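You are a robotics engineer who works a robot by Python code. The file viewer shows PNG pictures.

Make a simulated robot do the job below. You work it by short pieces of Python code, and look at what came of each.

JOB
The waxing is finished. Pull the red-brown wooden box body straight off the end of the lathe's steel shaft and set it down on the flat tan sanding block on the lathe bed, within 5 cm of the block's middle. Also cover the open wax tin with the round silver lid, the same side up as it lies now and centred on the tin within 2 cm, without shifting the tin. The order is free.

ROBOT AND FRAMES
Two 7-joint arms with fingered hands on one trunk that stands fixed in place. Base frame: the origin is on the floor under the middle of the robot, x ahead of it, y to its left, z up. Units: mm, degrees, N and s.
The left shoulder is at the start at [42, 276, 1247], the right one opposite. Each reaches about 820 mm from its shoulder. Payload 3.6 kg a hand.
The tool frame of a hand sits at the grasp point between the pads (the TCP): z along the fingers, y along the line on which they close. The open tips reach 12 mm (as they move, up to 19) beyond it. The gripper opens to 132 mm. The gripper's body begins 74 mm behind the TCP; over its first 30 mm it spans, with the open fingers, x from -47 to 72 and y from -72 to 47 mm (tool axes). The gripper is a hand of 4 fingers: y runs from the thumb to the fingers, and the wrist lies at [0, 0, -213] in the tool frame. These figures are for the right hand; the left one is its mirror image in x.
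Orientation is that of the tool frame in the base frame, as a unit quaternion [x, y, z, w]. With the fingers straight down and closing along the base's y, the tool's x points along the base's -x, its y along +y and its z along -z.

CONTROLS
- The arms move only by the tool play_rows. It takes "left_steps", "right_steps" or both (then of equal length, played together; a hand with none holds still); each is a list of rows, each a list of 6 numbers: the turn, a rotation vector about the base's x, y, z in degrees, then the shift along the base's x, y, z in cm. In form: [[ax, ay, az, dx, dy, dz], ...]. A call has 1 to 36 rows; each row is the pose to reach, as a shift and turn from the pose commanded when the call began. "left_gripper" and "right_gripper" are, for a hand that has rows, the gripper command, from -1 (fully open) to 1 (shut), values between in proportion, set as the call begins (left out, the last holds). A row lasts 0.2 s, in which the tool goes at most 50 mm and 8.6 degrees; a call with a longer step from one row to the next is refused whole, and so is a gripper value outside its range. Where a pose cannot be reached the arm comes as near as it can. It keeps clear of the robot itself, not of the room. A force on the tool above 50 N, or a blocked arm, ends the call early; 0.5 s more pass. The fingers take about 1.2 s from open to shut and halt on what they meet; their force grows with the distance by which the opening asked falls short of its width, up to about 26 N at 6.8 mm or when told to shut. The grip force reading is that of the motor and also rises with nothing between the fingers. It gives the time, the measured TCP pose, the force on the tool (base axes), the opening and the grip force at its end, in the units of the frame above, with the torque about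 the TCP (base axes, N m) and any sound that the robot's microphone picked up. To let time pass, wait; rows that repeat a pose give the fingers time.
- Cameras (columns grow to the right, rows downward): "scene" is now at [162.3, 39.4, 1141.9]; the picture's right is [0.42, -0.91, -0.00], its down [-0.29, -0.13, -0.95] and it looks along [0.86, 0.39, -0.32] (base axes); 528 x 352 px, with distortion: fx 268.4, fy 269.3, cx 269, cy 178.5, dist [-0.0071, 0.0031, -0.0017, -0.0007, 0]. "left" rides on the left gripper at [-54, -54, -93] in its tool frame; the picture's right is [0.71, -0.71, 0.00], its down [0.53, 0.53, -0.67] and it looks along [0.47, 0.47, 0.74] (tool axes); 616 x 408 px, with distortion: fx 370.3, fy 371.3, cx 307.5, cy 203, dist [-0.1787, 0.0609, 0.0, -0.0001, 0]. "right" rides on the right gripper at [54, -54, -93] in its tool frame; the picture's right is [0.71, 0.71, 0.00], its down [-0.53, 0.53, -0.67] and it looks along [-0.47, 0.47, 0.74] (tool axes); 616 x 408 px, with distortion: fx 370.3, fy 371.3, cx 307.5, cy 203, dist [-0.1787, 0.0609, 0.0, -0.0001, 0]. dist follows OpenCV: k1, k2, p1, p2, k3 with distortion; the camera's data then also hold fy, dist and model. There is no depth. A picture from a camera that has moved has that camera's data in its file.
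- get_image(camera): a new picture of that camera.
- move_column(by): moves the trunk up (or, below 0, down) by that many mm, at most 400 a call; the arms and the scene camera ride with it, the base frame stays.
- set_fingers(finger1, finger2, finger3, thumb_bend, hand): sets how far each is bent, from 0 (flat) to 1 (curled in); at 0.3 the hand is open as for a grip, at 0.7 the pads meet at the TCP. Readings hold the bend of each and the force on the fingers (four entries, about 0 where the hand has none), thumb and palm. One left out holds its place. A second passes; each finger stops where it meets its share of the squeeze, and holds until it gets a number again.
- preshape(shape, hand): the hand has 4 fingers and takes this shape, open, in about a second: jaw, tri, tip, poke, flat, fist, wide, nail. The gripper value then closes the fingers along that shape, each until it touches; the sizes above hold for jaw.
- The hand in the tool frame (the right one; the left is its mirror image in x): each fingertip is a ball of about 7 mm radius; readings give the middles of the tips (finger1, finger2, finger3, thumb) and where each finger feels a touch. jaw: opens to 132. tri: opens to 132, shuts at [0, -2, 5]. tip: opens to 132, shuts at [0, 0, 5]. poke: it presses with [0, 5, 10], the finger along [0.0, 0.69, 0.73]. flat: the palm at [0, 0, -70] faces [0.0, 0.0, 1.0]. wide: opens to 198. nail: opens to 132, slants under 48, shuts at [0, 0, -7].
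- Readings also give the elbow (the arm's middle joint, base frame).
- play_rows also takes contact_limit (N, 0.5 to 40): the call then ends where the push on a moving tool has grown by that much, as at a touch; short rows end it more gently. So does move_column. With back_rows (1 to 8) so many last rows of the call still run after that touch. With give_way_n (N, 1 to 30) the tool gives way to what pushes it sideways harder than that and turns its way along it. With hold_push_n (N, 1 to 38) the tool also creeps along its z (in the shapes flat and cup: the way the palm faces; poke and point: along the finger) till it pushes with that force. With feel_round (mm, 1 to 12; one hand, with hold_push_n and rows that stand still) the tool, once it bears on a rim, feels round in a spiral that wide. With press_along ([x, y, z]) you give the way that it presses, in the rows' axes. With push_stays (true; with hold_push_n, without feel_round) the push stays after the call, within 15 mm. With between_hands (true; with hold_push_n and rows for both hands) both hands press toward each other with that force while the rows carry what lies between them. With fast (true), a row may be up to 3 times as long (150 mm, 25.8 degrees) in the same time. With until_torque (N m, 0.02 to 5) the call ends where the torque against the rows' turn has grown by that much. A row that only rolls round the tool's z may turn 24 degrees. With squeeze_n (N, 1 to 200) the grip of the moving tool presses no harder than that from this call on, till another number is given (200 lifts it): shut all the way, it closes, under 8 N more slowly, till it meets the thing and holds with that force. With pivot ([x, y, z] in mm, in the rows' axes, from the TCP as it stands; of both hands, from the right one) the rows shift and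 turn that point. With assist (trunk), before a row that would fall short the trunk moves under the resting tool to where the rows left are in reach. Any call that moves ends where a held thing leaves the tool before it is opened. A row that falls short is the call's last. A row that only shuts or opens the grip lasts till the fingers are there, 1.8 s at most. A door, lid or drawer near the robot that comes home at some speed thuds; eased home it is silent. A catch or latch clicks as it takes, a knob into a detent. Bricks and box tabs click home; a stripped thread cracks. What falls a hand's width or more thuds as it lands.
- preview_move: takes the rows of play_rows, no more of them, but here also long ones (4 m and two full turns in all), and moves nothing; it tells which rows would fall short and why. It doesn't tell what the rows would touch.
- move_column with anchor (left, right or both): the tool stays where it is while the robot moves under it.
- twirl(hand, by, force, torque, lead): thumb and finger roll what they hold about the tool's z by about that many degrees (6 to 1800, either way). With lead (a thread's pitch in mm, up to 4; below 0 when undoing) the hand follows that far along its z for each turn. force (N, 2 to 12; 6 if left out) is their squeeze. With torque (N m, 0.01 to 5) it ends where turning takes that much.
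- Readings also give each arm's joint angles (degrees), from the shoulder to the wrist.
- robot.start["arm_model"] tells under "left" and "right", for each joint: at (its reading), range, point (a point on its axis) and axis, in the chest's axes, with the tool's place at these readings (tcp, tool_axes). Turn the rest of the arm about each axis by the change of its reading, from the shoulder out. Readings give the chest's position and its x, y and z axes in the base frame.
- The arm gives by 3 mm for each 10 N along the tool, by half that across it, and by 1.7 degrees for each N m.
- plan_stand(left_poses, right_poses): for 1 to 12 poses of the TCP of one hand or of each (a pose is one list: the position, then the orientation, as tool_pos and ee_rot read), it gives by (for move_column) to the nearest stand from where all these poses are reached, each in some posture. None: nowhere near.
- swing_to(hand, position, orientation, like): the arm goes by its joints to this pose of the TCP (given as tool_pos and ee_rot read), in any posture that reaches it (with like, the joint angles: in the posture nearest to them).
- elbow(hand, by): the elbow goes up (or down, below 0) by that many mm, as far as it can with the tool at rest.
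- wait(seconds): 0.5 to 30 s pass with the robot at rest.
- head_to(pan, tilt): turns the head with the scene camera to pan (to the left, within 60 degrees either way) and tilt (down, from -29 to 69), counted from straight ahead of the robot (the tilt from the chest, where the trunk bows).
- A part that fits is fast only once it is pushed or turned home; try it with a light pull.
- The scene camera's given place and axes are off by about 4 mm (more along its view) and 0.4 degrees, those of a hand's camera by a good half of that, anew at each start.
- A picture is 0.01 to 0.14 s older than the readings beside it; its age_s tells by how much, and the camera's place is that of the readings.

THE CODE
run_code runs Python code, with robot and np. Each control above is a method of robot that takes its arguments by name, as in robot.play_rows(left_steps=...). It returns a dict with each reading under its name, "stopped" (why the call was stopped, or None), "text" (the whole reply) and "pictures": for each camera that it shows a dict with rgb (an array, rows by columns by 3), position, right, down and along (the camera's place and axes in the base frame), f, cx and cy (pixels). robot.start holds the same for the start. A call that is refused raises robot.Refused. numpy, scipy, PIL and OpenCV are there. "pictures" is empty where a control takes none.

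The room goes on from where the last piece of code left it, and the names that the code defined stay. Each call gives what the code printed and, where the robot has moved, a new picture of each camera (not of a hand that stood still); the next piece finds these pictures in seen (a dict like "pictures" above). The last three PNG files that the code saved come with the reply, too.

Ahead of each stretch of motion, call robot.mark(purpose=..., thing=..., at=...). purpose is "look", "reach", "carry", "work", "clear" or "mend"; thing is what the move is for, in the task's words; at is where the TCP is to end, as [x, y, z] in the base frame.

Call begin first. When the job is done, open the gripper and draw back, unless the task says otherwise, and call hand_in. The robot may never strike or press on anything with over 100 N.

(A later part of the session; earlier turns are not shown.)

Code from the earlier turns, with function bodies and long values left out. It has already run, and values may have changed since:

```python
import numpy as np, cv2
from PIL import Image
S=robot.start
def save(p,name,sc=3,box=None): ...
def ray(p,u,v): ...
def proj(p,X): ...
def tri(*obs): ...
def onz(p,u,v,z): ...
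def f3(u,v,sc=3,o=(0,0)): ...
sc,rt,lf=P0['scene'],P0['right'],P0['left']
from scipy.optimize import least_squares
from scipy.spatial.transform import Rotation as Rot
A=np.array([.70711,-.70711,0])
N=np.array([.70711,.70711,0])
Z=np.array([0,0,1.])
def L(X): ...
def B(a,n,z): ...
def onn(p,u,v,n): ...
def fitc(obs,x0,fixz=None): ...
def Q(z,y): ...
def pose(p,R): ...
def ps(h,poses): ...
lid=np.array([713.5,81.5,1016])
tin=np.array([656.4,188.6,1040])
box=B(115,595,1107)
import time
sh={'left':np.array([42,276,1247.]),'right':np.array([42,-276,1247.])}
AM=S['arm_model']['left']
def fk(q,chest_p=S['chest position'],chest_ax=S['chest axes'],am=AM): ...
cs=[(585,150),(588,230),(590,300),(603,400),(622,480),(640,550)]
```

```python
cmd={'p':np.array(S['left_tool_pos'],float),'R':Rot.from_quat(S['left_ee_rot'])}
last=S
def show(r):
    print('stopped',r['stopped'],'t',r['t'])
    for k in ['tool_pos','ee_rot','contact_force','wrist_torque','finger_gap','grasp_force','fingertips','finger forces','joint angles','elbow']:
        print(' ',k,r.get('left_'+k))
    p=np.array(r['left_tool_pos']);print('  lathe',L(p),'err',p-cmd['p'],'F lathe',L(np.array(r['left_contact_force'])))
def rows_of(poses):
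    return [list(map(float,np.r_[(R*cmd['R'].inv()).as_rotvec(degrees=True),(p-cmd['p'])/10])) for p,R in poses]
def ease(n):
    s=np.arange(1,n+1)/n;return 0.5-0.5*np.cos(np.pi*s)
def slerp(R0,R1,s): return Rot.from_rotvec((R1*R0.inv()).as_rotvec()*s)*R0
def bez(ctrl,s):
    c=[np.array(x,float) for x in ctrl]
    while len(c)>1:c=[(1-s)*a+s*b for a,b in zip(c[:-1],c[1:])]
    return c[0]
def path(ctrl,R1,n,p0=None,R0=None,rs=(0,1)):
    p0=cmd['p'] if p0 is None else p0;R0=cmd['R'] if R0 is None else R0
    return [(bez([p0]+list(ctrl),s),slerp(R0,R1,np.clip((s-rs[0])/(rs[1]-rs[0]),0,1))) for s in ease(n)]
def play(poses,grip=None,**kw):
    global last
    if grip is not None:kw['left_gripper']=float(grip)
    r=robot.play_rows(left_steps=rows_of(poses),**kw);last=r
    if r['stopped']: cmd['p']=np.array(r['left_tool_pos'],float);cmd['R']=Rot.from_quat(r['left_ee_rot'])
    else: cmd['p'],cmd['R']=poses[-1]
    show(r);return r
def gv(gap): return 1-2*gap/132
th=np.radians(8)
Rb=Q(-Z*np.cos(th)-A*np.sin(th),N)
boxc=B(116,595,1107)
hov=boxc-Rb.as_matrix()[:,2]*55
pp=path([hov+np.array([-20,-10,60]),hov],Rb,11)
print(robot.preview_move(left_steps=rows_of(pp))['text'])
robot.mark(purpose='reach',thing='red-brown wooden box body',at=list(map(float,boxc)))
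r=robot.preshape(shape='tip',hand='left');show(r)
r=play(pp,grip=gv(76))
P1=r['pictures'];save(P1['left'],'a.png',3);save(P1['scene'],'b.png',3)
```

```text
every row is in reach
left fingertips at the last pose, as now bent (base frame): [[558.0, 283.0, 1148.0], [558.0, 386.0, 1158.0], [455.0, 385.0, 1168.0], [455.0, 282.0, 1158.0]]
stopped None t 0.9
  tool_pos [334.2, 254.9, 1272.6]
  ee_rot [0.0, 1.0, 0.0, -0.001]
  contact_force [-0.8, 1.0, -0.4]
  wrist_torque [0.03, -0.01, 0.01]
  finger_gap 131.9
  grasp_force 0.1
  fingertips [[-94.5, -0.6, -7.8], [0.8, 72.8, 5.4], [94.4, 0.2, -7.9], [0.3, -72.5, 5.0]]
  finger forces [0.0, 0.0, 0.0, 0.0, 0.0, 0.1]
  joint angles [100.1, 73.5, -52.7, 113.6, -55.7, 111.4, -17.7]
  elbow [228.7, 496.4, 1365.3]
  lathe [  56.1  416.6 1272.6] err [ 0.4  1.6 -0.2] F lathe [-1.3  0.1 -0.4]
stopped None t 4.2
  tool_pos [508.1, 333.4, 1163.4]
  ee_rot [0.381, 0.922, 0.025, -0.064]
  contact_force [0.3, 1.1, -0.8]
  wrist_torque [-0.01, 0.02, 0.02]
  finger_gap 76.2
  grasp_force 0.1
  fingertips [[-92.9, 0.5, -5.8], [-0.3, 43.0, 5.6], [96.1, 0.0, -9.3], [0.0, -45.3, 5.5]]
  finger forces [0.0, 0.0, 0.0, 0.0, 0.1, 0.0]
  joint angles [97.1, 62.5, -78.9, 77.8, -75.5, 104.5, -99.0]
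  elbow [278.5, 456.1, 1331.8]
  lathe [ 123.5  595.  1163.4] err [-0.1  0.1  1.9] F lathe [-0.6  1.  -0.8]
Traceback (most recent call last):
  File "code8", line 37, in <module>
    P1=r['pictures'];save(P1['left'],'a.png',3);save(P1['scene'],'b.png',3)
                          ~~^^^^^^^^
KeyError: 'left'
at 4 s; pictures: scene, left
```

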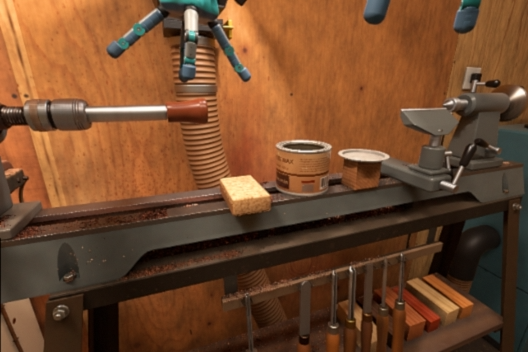

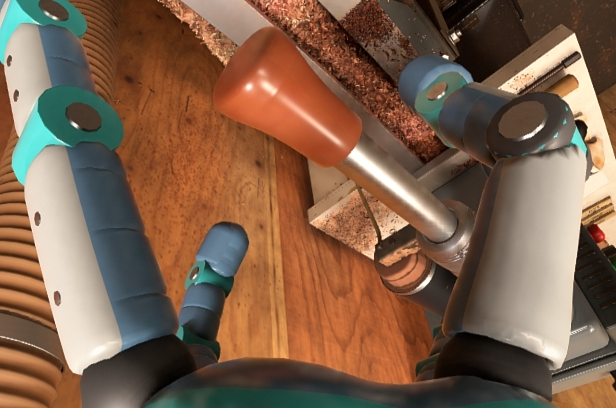

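```python
P1=dict(seen);print(P1.keys())
l1=P1['left'];s1=P1['scene']
print({a:b for a,b in l1.items() if a!='rgb'})
save(l1,'a.png',5,(190,10,490,260));save(s1,'b.png',6,(80,0,280,140))
```

```text
dict_keys(['scene', 'right', 'left'])
{'position': array([ 515.3,  249.8, 1247.9]), 'right': array([-1. , -0. ,  0.1]), 'down': array([0.1, 0.7, 0.7]), 'along': array([-0.1,  0.7, -0.7]), 'f': 370.3, 'cx': 307.5, 'cy': 203.0, 'fy': 371.3, 'dist': array([-0.2,  0.1,  0. , -0. ,  0. ]), 'model': 'radial', 'age_s': 0.03}
at 4 s; pictures: a.png, b.png
```

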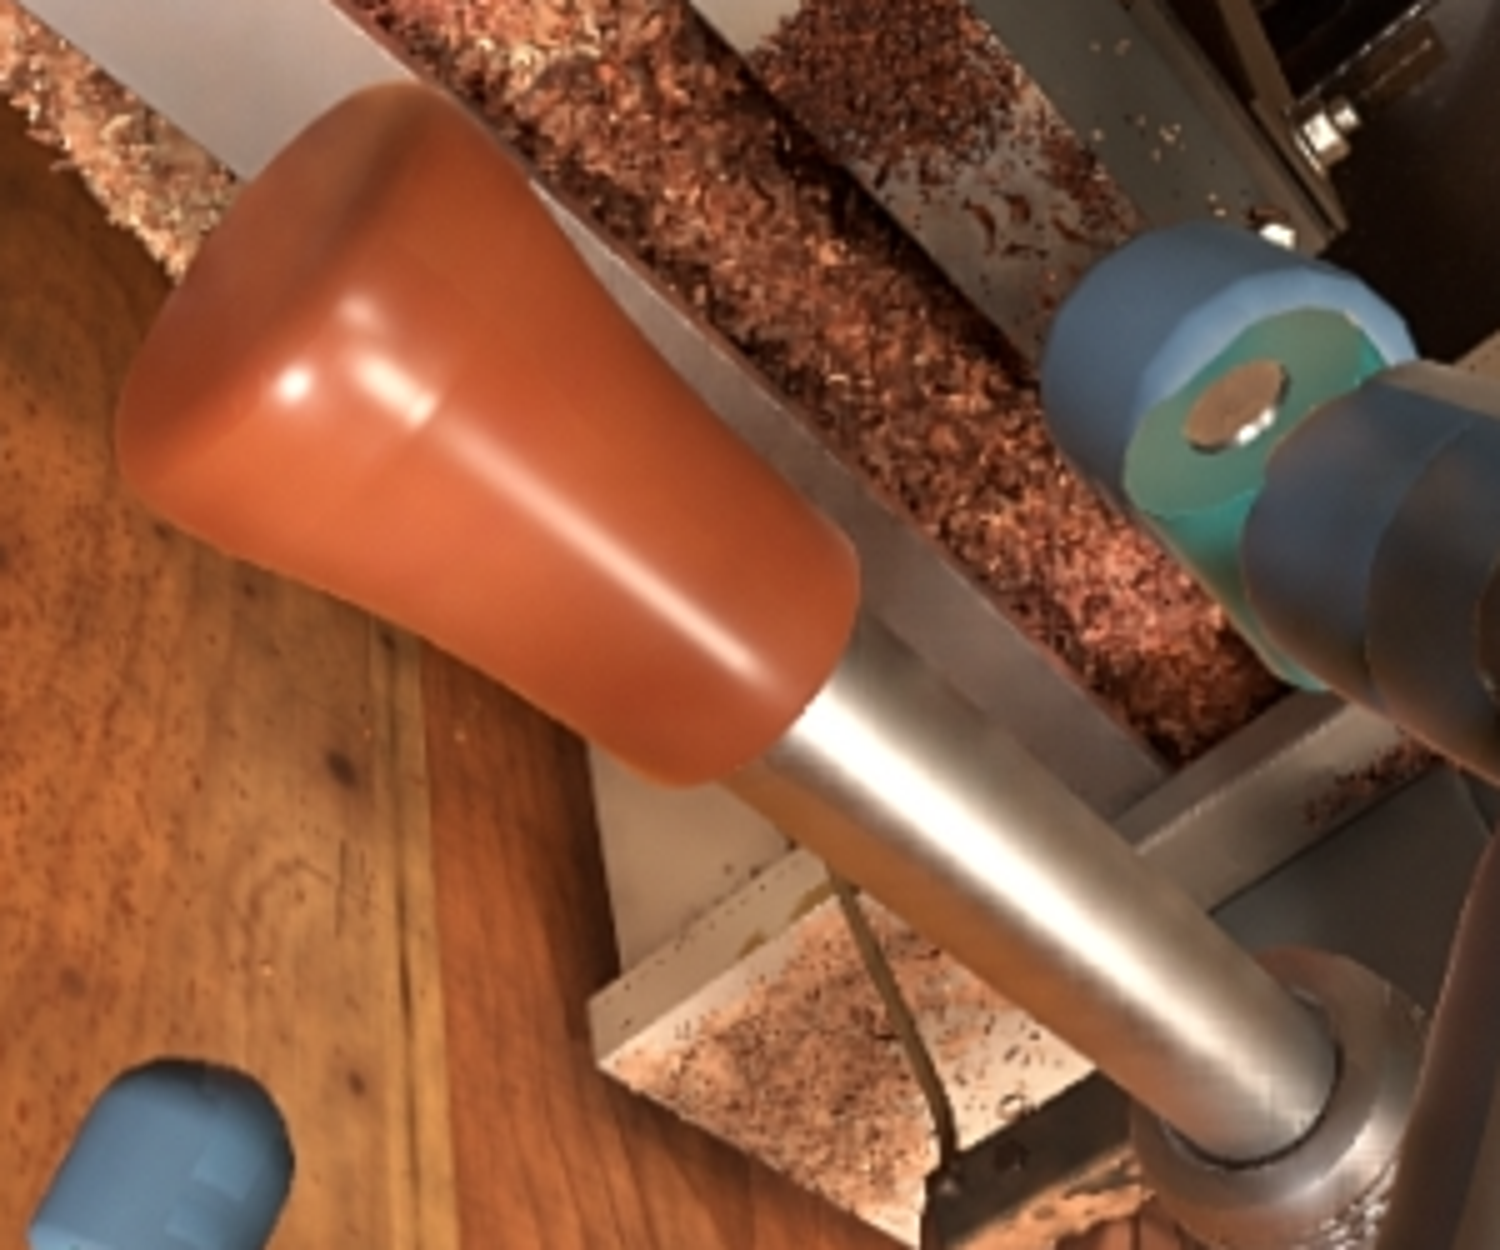

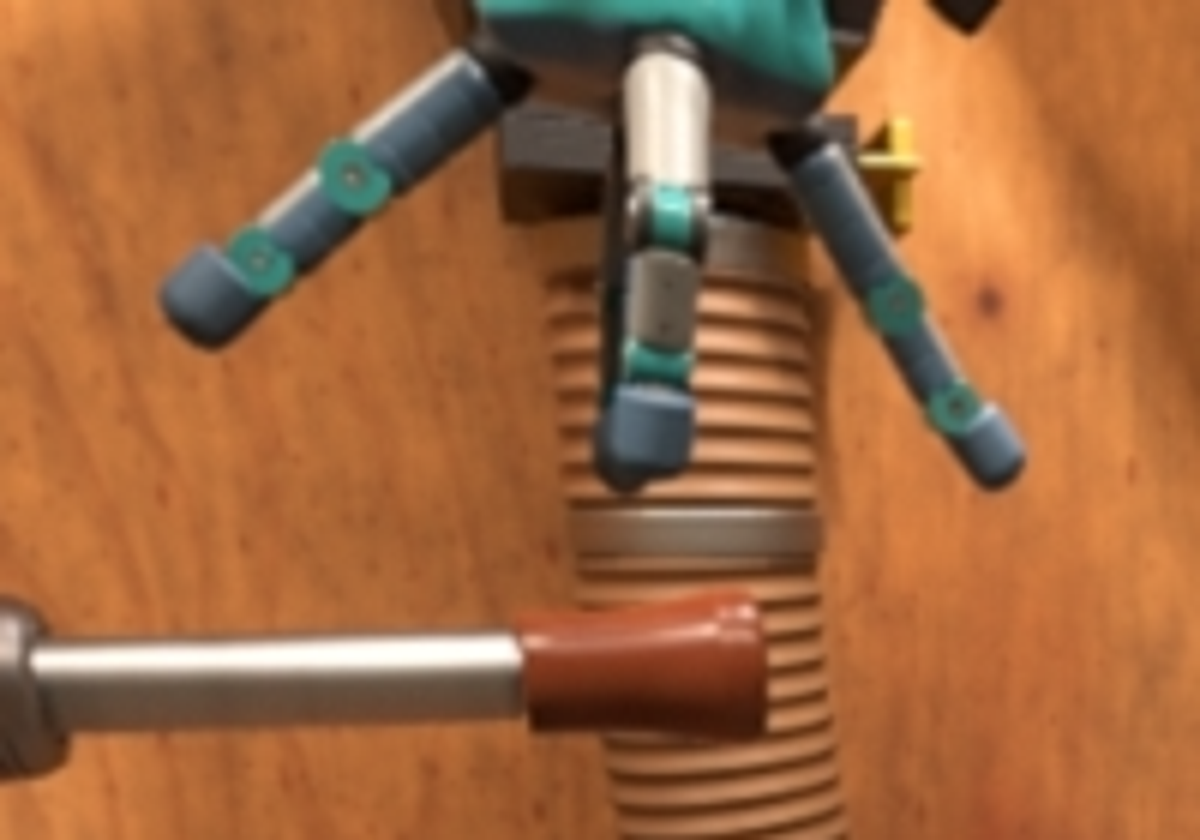

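```python
o5=(190,10)
sil=[(l1,[f3(*q,5,o5) for q in [(722,785),(900,925),(1165,1125),(860,612),(1050,782),(1300,998)]]),
     (sc,[f3(*q,8,(60,80)) for q in [(300,219),(550,213),(840,207),(300,341),(550,334),(840,326)]]),
     (lf,[f3(*q,8,(0,0)) for q in [(188,40),(320,310),(460,610),(480,10),(515,100)]])]
def axdist(p,q,o2,d2):
    o,d=ray(p,*q);c=np.cross(d,d2);c/=np.linalg.norm(c)
    s=np.linalg.lstsq(np.stack([d,-d2],1),o2-o,rcond=None)[0]
    return abs((o-o2)@c),s[1]
def res(x):
    o2=B(100,x[0],x[1]);d2=A+x[3]*N;d2/=np.linalg.norm(d2)
    return [axdist(p,q,o2,d2)[0]-x[2] for p,qs in sil for q in qs]
s=least_squares(res,[595,1107,11,0]);print(np.round(s.x,3).tolist(),s.fun)
o2=B(100,s.x[0],s.x[1])
for q in [(660,783),(560,722),(420,635),(280,573),(190,530),(130,480),(853,545),(760,455),(650,340),(560,220),(500,145),(440,92)]:
    d,a=axdist(l1,f3(*q,5,o5),o2,A);print(q,round(d,1),round(a+100,1))
# overlay
def ring(a,r,n=s.x[0],z=s.x[1]):
    t=np.linspace(0,2*np.pi,100);return np.array([B(a,n+r*np.cos(u),z+r*np.sin(u)) for u in t])
def overlay(p,curves,name,sc_=4,box=None):
    im=np.asarray(p['rgb']).astype(np.uint8);box=box or (0,0,im.shape[1],im.shape[0])
    im=cv2.resize(im[box[1]:box[3],box[0]:box[2]],None,fx=sc_,fy=sc_,interpolation=cv2.INTER_CUBIC)
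    for c in curves:
        uv=(proj(p,c)-np.array(box[:2])+.5)*sc_-.5
        cv2.polylines(im,[np.round(uv).astype(np.int32)],False,(0,255,0),1)
    Image.fromarray(im).save(name)
overlay(l1,[ring(88,14.5),ring(116,15.5),ring(143,19)],'a.png',4,(190,10,490,260))
Rm=Rot.from_quat(last['left_ee_rot']);tips=Rm.apply(last['left_fingertips'])+last['left_tool_pos']
print(L(tips),(proj(s1,tips)-[80,0]+.5)*6)
```

```text
[598.138, 1106.272, 10.937, -0.007] [ 1.1  1.6  1.4 -1.  -0.9  0.7 -0.1  0.2  0.3 -0.7 -0.4  0.1 -0.1 -1.3
 -2.8  0.8  1.1]
(660, 783) 15.7 86.3
(560, 722) 16.5 99.6
(420, 635) 17.3 116.7
(280, 573) 19.8 131.0
(190, 530) 21.1 139.7
(130, 480) 20.5 146.2
(853, 545) 14.2 86.0
(760, 455) 14.6 100.4
(650, 340) 15.7 116.4
(560, 220) 18.2 130.0
(500, 145) 19.5 138.1
(440, 92) 19.5 144.7
[[ 216.3  595.7 1156.4]
 [ 123.   638.  1157.7]
 [  29.6  594.9 1185.8]
 [ 122.9  549.7 1158.1]] [[1001.4  473.8]
 [ 634.6  469.8]
 [ 212.2  326.2]
 [ 661.8  454.2]]
at 4 s; pictures: a.png
```

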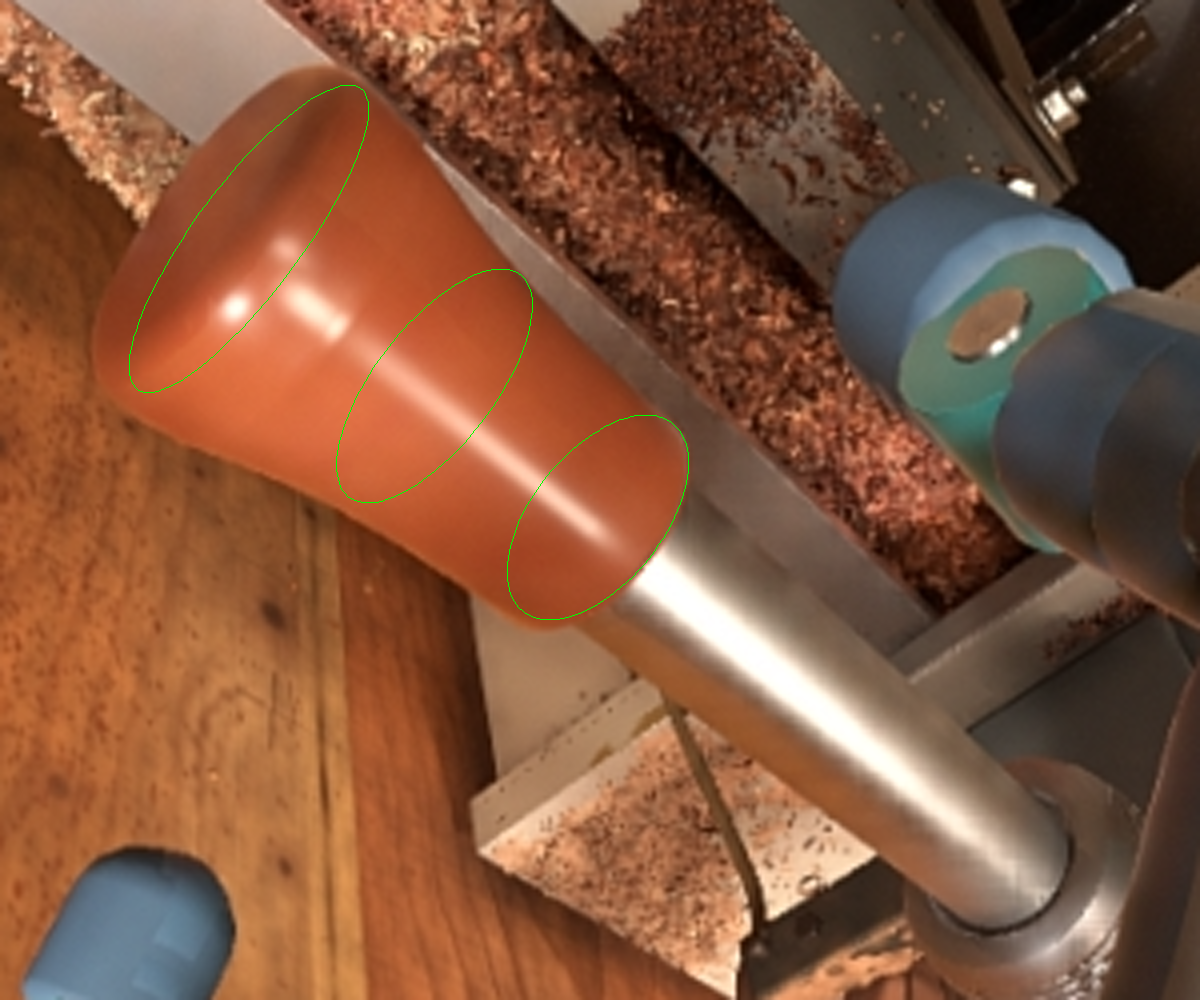

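```python
th=np.radians(11)
Rb=Q(-Z*np.cos(th)-A*np.sin(th),N)
g=B(118.5,598.5,1106.5)
robot.mark(purpose='reach',thing='red-brown wooden box body',at=list(map(float,g)))
r=play(path([g+Z*20,g],Rb,6),grip=gv(62))
if not r['stopped'] and np.linalg.norm(r['left_contact_force'])<4:
    r=play([(g,Rb)],grip=1,squeeze_n=20)
```

```text
stopped None t 5.7
  tool_pos [504.8, 339.8, 1108.4]
  ee_rot [0.38, 0.92, 0.034, -0.089]
  contact_force [0.6, 0.5, -0.8]
  wrist_torque [0.03, 0.01, 0.02]
  finger_gap 61.0
  grasp_force 0.1
  fingertips [[-96.4, 0.4, -10.6], [0.1, 38.3, 5.3], [94.2, -0.5, -7.8], [-0.6, -37.3, 5.7]]
  finger forces [0.0, 0.1, 0.0, 0.0, 0.0, 0.0]
  joint angles [92.1, 61.7, -80.7, 79.8, -78.2, 100.9, -98.2]
  elbow [286.6, 464.4, 1312.9]
  lathe [ 116.7  597.2 1108.4] err [-2.2  0.4  1.9] F lathe [ 0.1  0.8 -0.8]
stopped None t 7.8
  tool_pos [504.8, 340.3, 1106.4]
  ee_rot [0.38, 0.92, 0.034, -0.089]
  contact_force [-1.3, 0.0, -0.6]
  wrist_torque [0.0, -0.03, -0.02]
  finger_gap 29.5
  grasp_force 19.8
  fingertips [[-88.2, -0.2, -2.9], [-0.2, 23.6, 5.5], [86.2, -0.8, -0.4], [-0.1, -17.1, 4.2]]
  finger forces [0.0, 17.2, 0.1, 0.0, 18.0, 0.0]
  joint angles [92.0, 61.7, -80.8, 80.0, -78.2, 100.9, -98.2]
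  elbow [286.2, 461.4, 1311.7]
  lathe [ 116.3  597.6 1106.4] err [-2.2  0.9 -0.1] F lathe [-0.9 -0.9 -0.6]
at 8 s; pictures: scene, left
```

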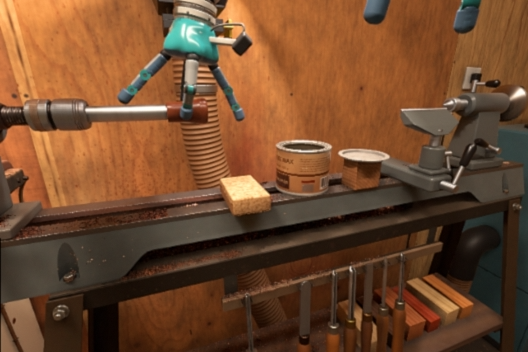

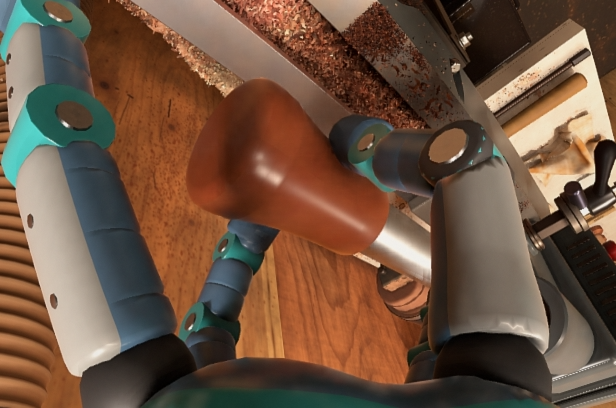

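```python
P2=dict(seen);save(P2['scene'],'a.png',6,(80,30,280,150))
e=cmd['p']+A*80
robot.mark(purpose='work',thing='red-brown wooden box body',at=list(map(float,e)))
r=play(path([e],Rb,15))
print(r['text'][:300])
```

```text
stopped None t 11.0
  tool_pos [561.6, 283.2, 1107.7]
  ee_rot [0.38, 0.92, 0.034, -0.089]
  contact_force [0.5, -0.2, -0.5]
  wrist_torque [-0.03, 0.01, 0.05]
  finger_gap 29.8
  grasp_force 20.0
  fingertips [[-75.8, -0.1, 4.0], [0.1, 22.6, 5.1], [84.3, -0.3, 0.0], [0.6, -17.6, 4.3]]
  finger forces [0.0, 17.6, 0.0, 0.0, 17.6, 0.0]
  joint angles [94.7, 45.2, -81.4, 57.9, -80.0, 102.6, -103.4]
  elbow [330.8, 379.4, 1300.7]
  lathe [ 196.9  597.4 1107.7] err [-2.   0.4  1.2] F lathe [ 0.5  0.2 -0.5]
t: 11.0
left_tool_pos: [561.6, 283.2, 1107.7]
left_ee_rot: [0.38, 0.92, 0.034, -0.089]
left_contact_force: [0.5, -0.2, -0.5]
left_wrist_torque: [-0.03, 0.01, 0.05]
left_finger_gap: 29.8
left_grasp_force: 20.0
left_shape: tip
left_bend: [0.27, 0.61, 0.18, 0.62]
left_finger forces: [0.0, 17.6, 0.0, 0.
at 11 s; pictures: scene, left, a.png
```

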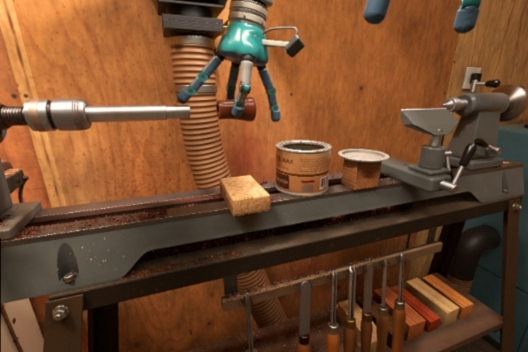

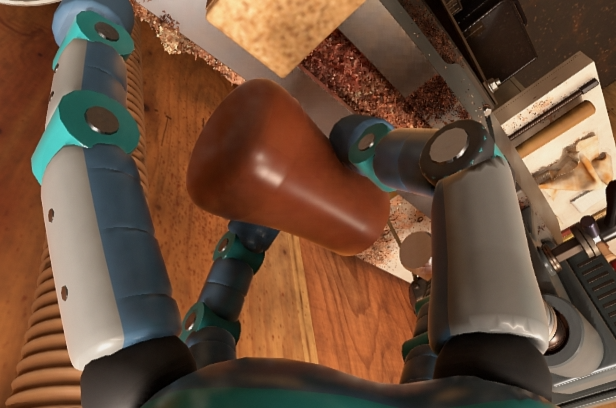

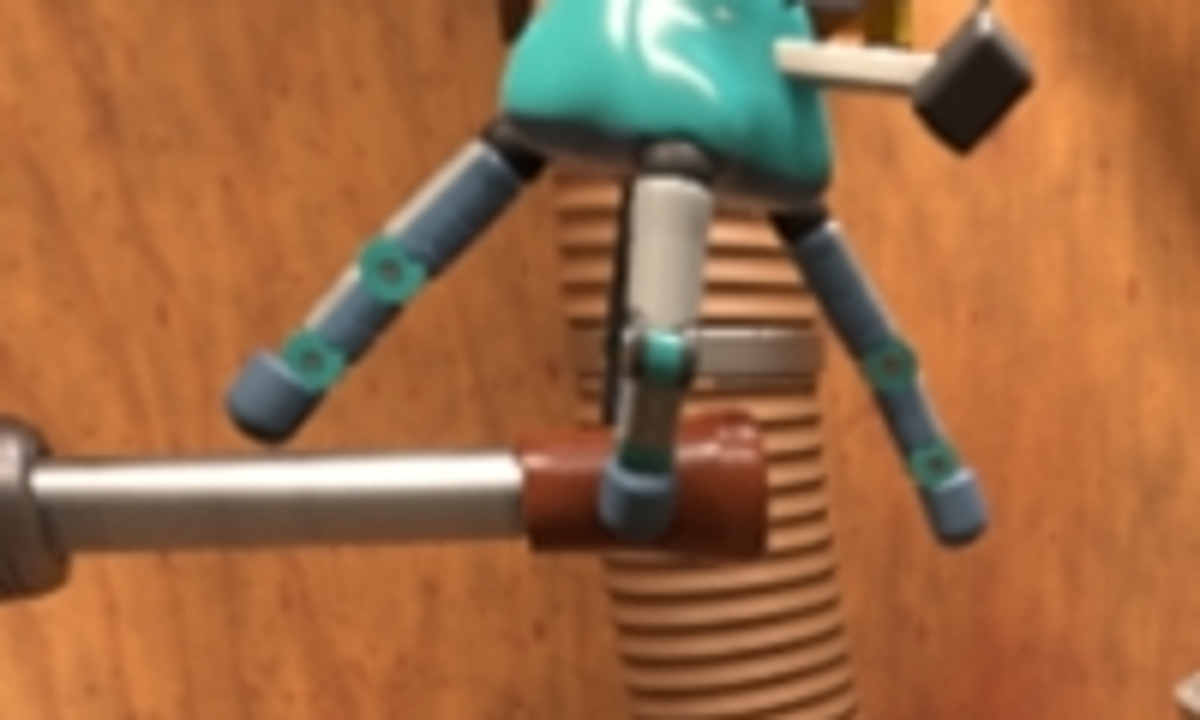

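```python
P3=dict(seen)
print('shaft end',L(onn(P3['scene'],190,112,599)))
print('block corner',L(onz(P3['left'],281,77,980)),L(onz(P3['left'],206,16,980)))
th2=np.radians(11-5.6)
Rp=Q(-Z*np.cos(th2)-N*np.sin(th2),-A)
place=B(199,567,999)
h2=place+Z*22
pp=path([B(199,567,1112),B(199,567,1070),h2],Rp,17,rs=(0,.9))
pv=robot.preview_move(left_steps=rows_of(pp));print(pv['text'])
tl=np.array(last['left_fingertips'])
for p,R in pp[::2]: print(L(p),L(R.apply(tl[0])+p),L(R.apply(tl[2])+p))
```

```text
shaft end [ 122.9  599.  1105.3]
block corner [170.7 622.7 980. ] [229.3 621.1 980. ]
every row is in reach
left fingertips at the last pose, as now bent (base frame): [[594.0, 314.0, 1011.0], [525.0, 276.0, 1017.0], [481.0, 201.0, 1030.0], [553.0, 248.0, 1019.0]]
[ 198.5  597.7 1106.6] [ 272.2  598.7 1088.3] [ 115.8  596.2 1122.7]
[ 198.6  591.9 1107. ] [ 271.7  601.6 1089.1] [ 116.5  580.8 1122.5]
[ 198.7  583.2 1104.5] [ 268.3  608.5 1087.5] [ 120.8  554.5 1118.9]
[ 198.9  575.1 1095.6] [ 258.6  619.3 1080.1] [ 132.1  525.4 1108.5]
[ 199.   570.  1079.6] [ 242.   630.9 1065.7] [ 151.   501.5 1090.7]
[ 199.   567.7 1059.3] [ 221.7  639.  1046.9] [ 173.9  487.7 1068.6]
[ 199.   567.1 1039.7] [ 203.1  642.  1028.4] [ 194.9  483.3 1047.9]
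[ 199.   567.  1025.9] [ 199.1  642.1 1014.8] [ 199.3  483.1 1033.9]
[ 199.  567. 1021.] [ 199.1  642.1 1009.9] [ 199.3  483.1 1028.9]
at 11 s; pictures: scene
```

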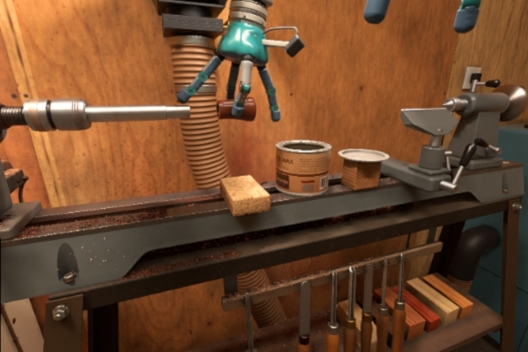

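```python
robot.mark(purpose='carry',thing='red-brown wooden box body',at=list(map(float,place)))
r=play(pp)
```

```text
Traceback (most recent call last):
  File "code14", line 2, in <module>
    r=play(pp)
  File "code8", line 23, in play
    r=robot.play_rows(left_steps=rows_of(poses),**kw);last=r
Refused: row 8 steps farther than a row can; nothing moved
at 11 s; pictures: scene
```

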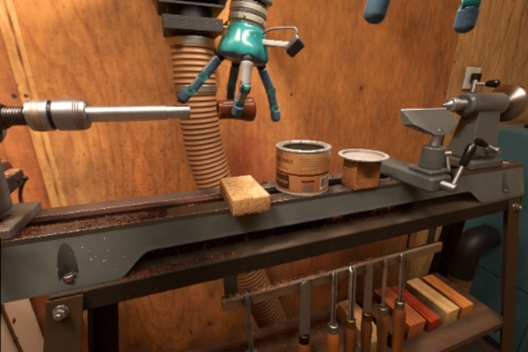

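```python
pp=path([B(199,567,1112),B(199,567,1070),h2],Rp,20,rs=(0,.9))
r=play(pp)
```

```text
stopped None t 15.4
  tool_pos [540.3, 259.6, 1021.1]
  ee_rot [-0.382, 0.923, -0.019, -0.044]
  contact_force [-0.9, -0.7, -0.1]
  wrist_torque [-0.07, 0.02, 0.01]
  finger_gap 29.8
  grasp_force 19.6
  fingertips [[-75.8, -0.1, 4.0], [0.9, 22.7, 4.6], [84.3, -0.3, 0.0], [0.6, -17.6, 4.3]]
  finger forces [0.0, 17.5, 0.1, 0.0, 17.5, 0.0]
  joint angles [87.1, 52.8, -85.5, 75.2, -74.5, 81.3, -7.1]
  elbow [314.8, 432.5, 1275.8]
  lathe [ 198.5  565.6 1021.1] err [-1.3 -0.6  0.1] F lathe [-0.1 -1.1 -0.1]
at 15 s; pictures: scene, left
```

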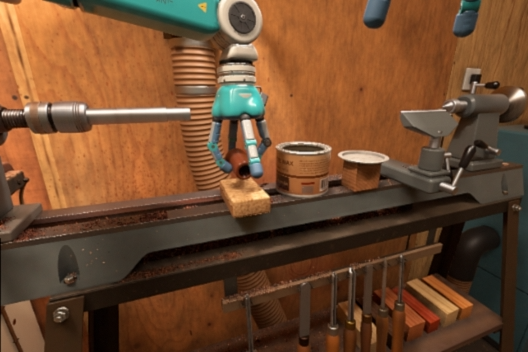

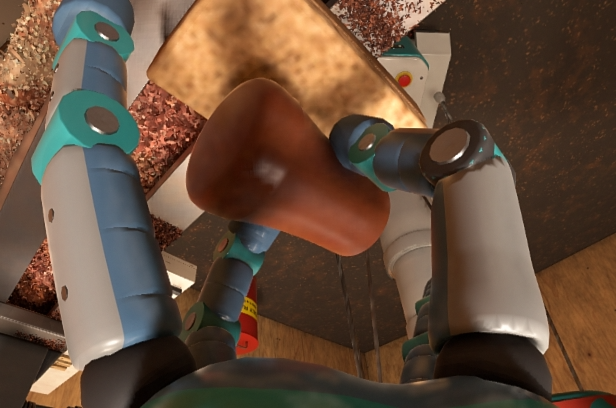

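```python
P4=dict(seen);l4=P4['left']
X,e=tri((P3['left'],281,77),(l4,147,73));print(L(X),e)
for q in [(147,73),(310,0),(424,113),(200,113)]:print(q,L(onz(l4,*q,980)))
save(l4,'a.png',3);save(P4['scene'],'b.png',6,(180,110,330,230))
```

```text
[170.  623.5 977.5] [0.4, 0.4]
(147, 73) [172.  623.5 980. ]
(310, 0) [231.7 596.8 980. ]
(424, 113) [233.8 529.8 980. ]
(200, 113) [170.6 598.2 980. ]
at 15 s; pictures: a.png, b.png
```

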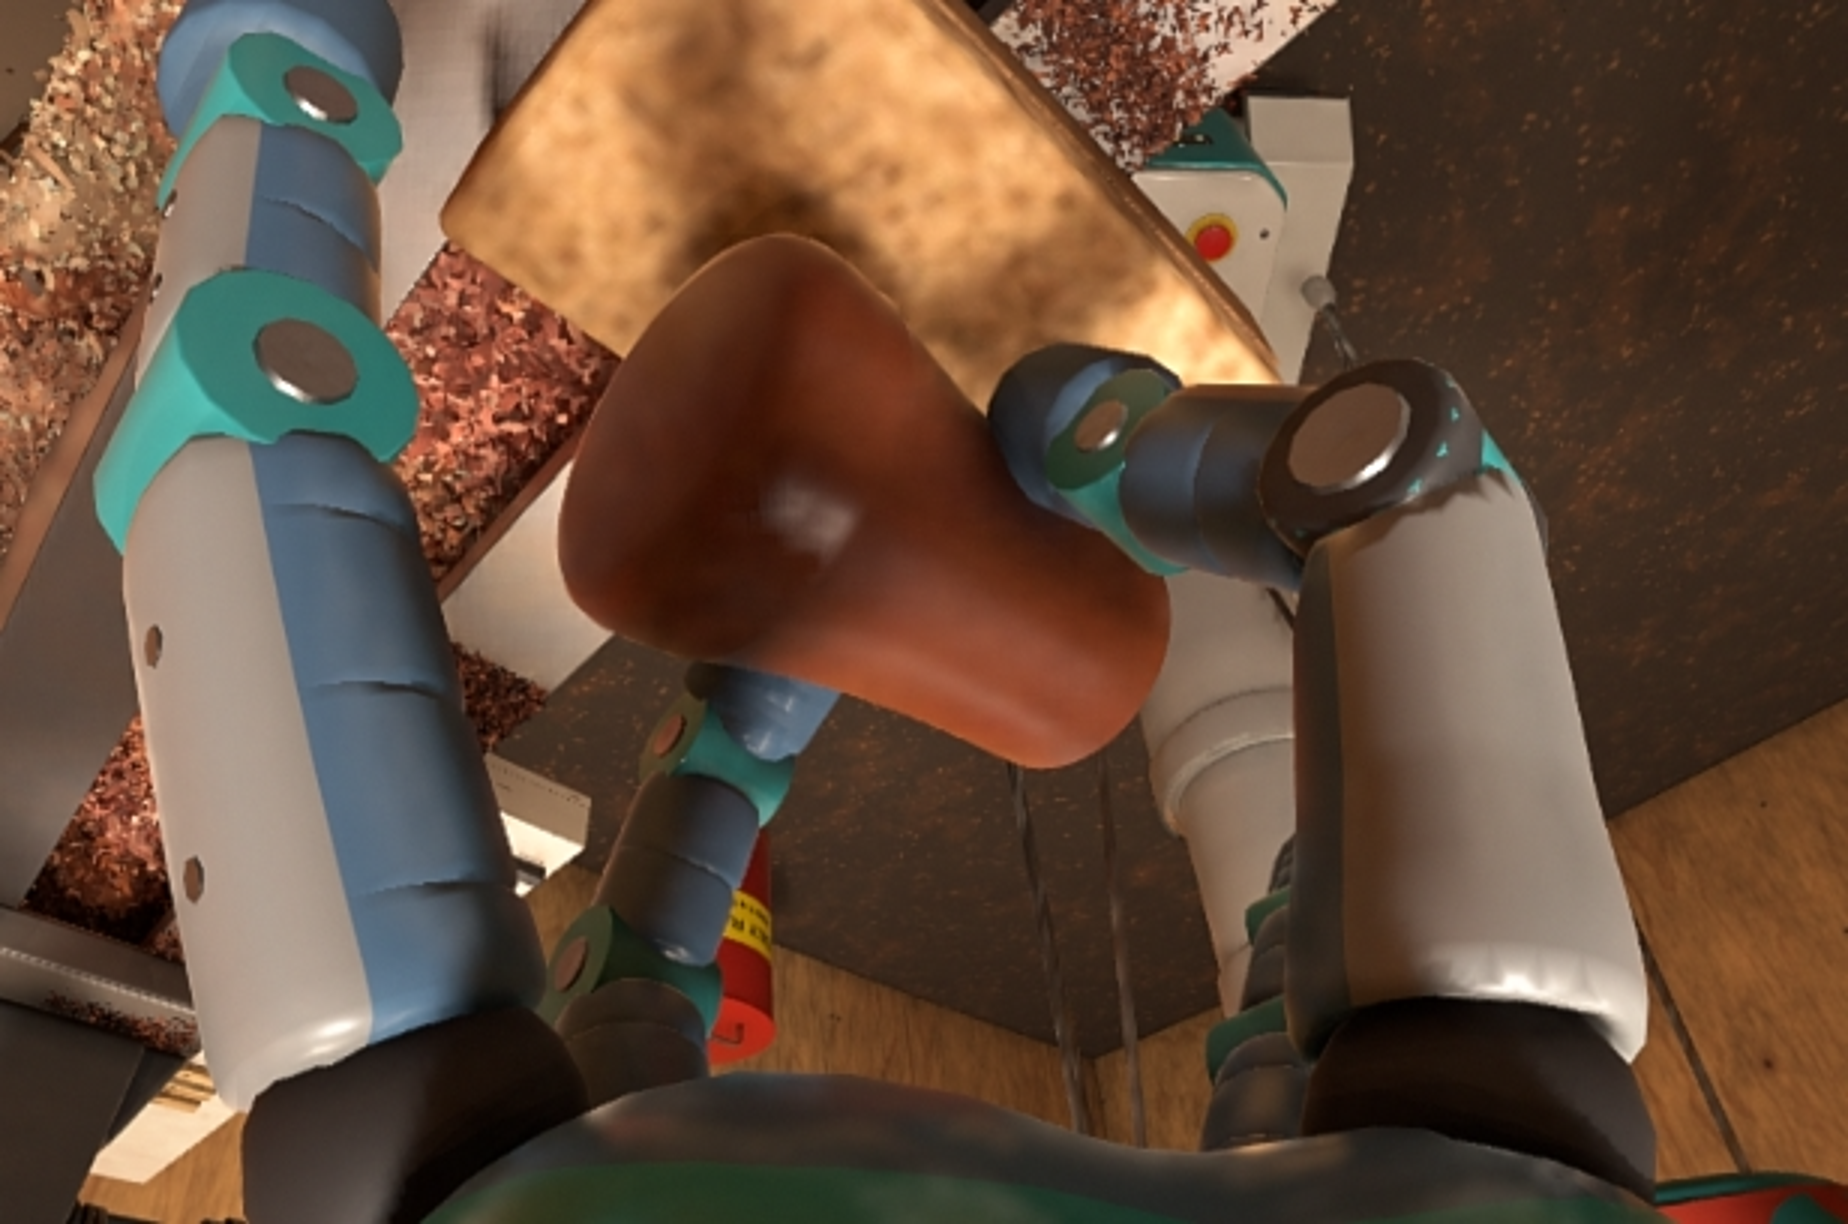

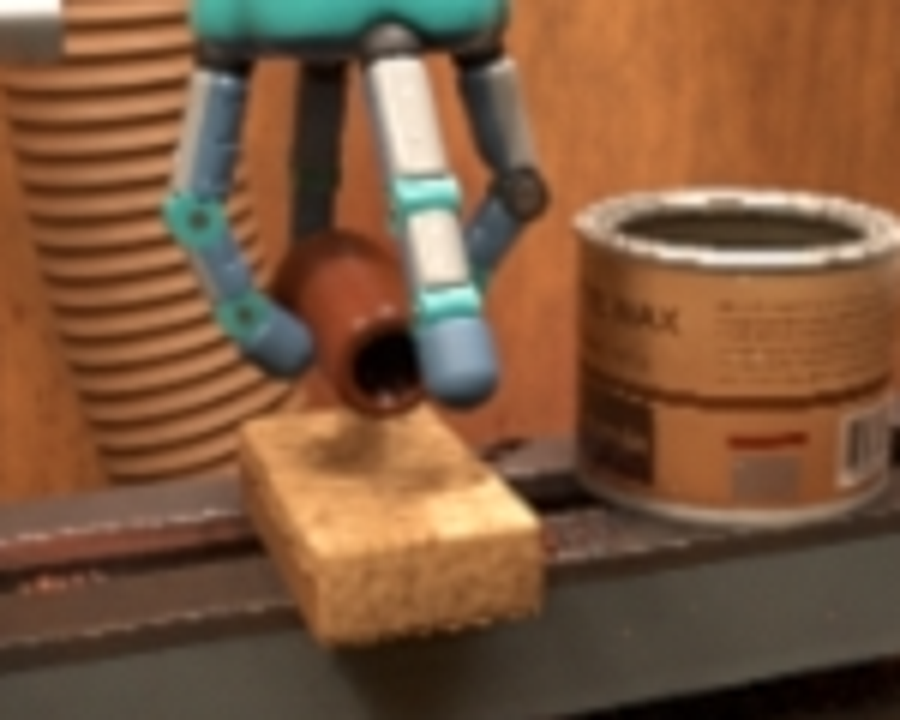

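```python
place=B(203,571,997)
robot.mark(purpose='carry',thing='red-brown wooden box body',at=list(map(float,place)))
zs=[1017,1012,1007,1003.5,1001.5,1000,999,998,997,996,995,994,993,992]
fr=[.3,.65,.9]+[1]*20
p0=cmd['p'].copy()
pp=[]
for z,f in zip(zs,fr):
    p=p0+(place-p0)*f;p[2]=z;pp.append((p,Rp))
r=play(pp,contact_limit=2,squeeze_n=8)
```

```text
stopped stopped in row 10 (left hand): the force on the tool changed by as much as was asked; the commanded pose now lies on the row's line, as far along as the tool got t 18.0
  tool_pos [546.0, 260.1, 1000.7]
  ee_rot [-0.382, 0.923, -0.019, -0.044]
  contact_force [0.0, -0.4, 0.3]
  wrist_torque [-0.01, 0.0, 0.0]
  finger_gap 29.3
  grasp_force 7.8
  fingertips [[-75.8, -0.1, 4.0], [-0.1, 23.3, 4.6], [84.3, -0.3, 0.0], [0.1, -18.4, 5.1]]
  finger forces [0.1, 7.5, 0.0, 0.0, 7.6, 0.0]
  joint angles [85.2, 51.0, -85.9, 72.9, -75.5, 79.6, -8.2]
  elbow [318.0, 423.3, 1264.2]
  lathe [ 202.2  570.  1000.7] err [0. 0. 0.] F lathe [ 0.3 -0.3  0.3]
at 18 s; pictures: scene, left
```

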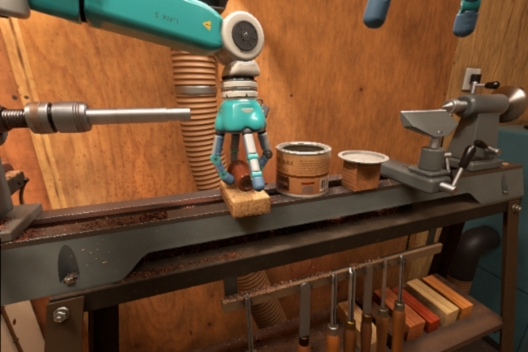

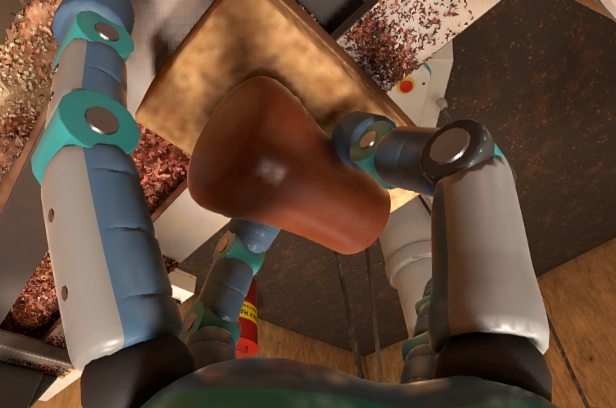

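```python
P5=dict(seen);l5=P5['left']
print(L(onz(l5,136,118,979)))
save(P5['scene'],'b.png',8,(200,140,290,225))
```

```text
[170.3 622.4 979. ]
at 18 s; pictures: b.png
```

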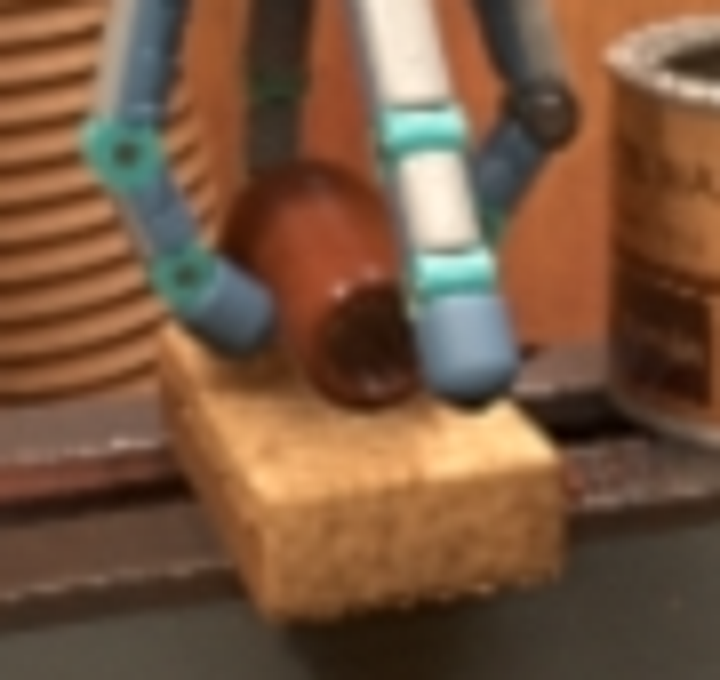

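```python
robot.mark(purpose='clear',thing='red-brown wooden box body',at=list(map(float,cmd['p'])))
r=play([(cmd['p'].copy(),cmd['R'])],grip=gv(52))
def img(c):
    x=robot.get_image(camera=c);return x['pictures'][c] if 'pictures' in x else x
i1=img('left');time.sleep(1.5);x=robot.get_image(camera='left');print(x.get('t'));i2=x['pictures']['left']
a=np.concatenate([np.asarray(i1['rgb'])[40:290,150:450],np.asarray(i2['rgb'])[40:290,150:450]],1)
Image.fromarray(a.astype(np.uint8)).resize((1800,750),Image.BICUBIC).save('a.png')
```

```text
stopped None t 19.4
  tool_pos [545.8, 260.7, 999.3]
  ee_rot [-0.384, 0.922, -0.02, -0.044]
  contact_force [0.5, 0.0, -0.4]
  wrist_torque [-0.03, 0.0, 0.02]
  finger_gap 52.4
  grasp_force 0.0
  fingertips [[-95.4, 0.4, -7.8], [-0.2, 33.1, 4.7], [95.4, 0.0, -8.4], [0.5, -33.3, 5.6]]
  finger forces [0.0, 0.1, 0.1, 0.1, 0.0, 0.0]
  joint angles [85.2, 50.9, -85.9, 72.8, -75.6, 79.5, -8.2]
  elbow [318.0, 423.3, 1264.2]
  lathe [201.6 570.3 999.3] err [-0.2  0.6 -1.4] F lathe [ 0.4  0.4 -0.4]
None
at 19 s; pictures: scene, left, a.png
```

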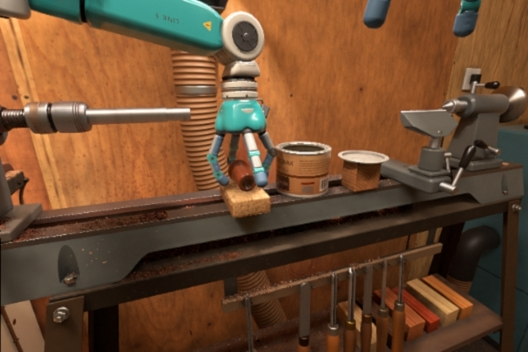

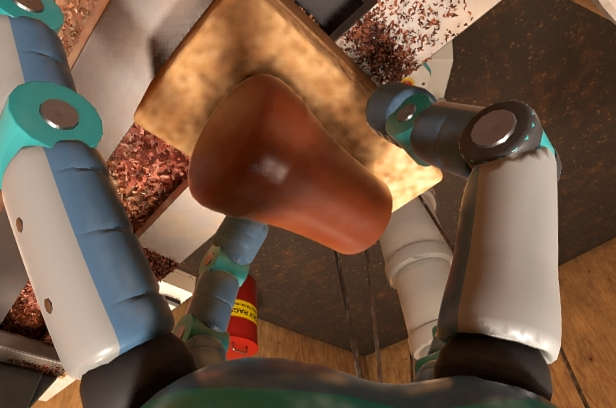

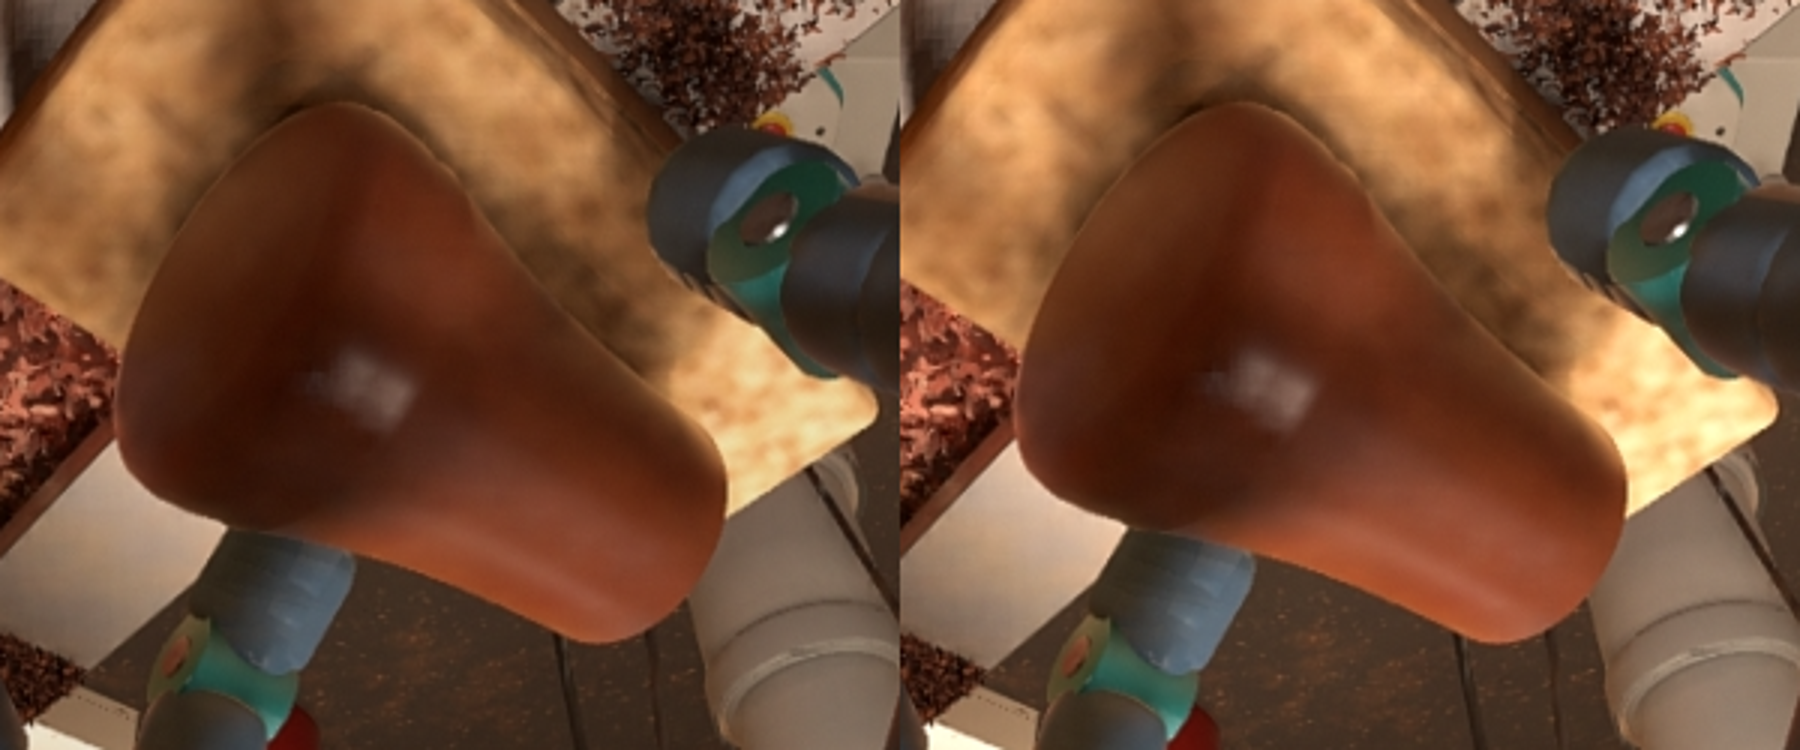

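```python
def Rlid(tau,psi):
    d=A*np.cos(np.radians(psi))+N*np.sin(np.radians(psi))
    return Q(-Z*np.cos(np.radians(tau))+d*np.sin(np.radians(tau)),np.cross(Z,d))
lidc=B(447,566,1015)
for tau in [32,35,38,42,46]:
    R=Rlid(tau,31);zt=R.as_matrix()[:,2]
    g=lidc-zt*4
    pp=[(cmd['p']+Z*80,cmd['R']),(g+Z*75-zt*15,R),(g,R),(g+Z*50,R)]
    print(tau,robot.preview_move(left_steps=rows_of(pp))['text'])
    print(ps('left',[pose(p,R) for p,R in pp[1:]]))
```

```text
32 every row is in reach
left fingertips at the last pose, as now bent (base frame): [[788.0, 67.0, 1125.0], [725.0, 116.0, 1063.0], [631.0, 106.0, 1024.0], [709.0, 52.0, 1064.0]]
by: None
35 every row is in reach
left fingertips at the last pose, as now bent (base frame): [[785.0, 68.0, 1129.0], [725.0, 116.0, 1063.0], [633.0, 105.0, 1020.0], [709.0, 52.0, 1064.0]]
by: None
38 every row is in reach
left fingertips at the last pose, as now bent (base frame): [[782.0, 68.0, 1132.0], [725.0, 116.0, 1064.0], [635.0, 105.0, 1015.0], [709.0, 52.0, 1064.0]]
by: 0.0
42 every row is in reach
left fingertips at the last pose, as now bent (base frame): [[777.0, 70.0, 1137.0], [725.0, 116.0, 1064.0], [639.0, 104.0, 1010.0], [709.0, 52.0, 1064.0]]
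by: 0.0
46 every row is in reach
left fingertips at the last pose, as now bent (base frame): [[772.0, 71.0, 1141.0], [725.0, 116.0, 1064.0], [643.0, 103.0, 1004.0], [709.0, 52.0, 1064.0]]
by: 0.0
at 19 s; pictures: scene
```

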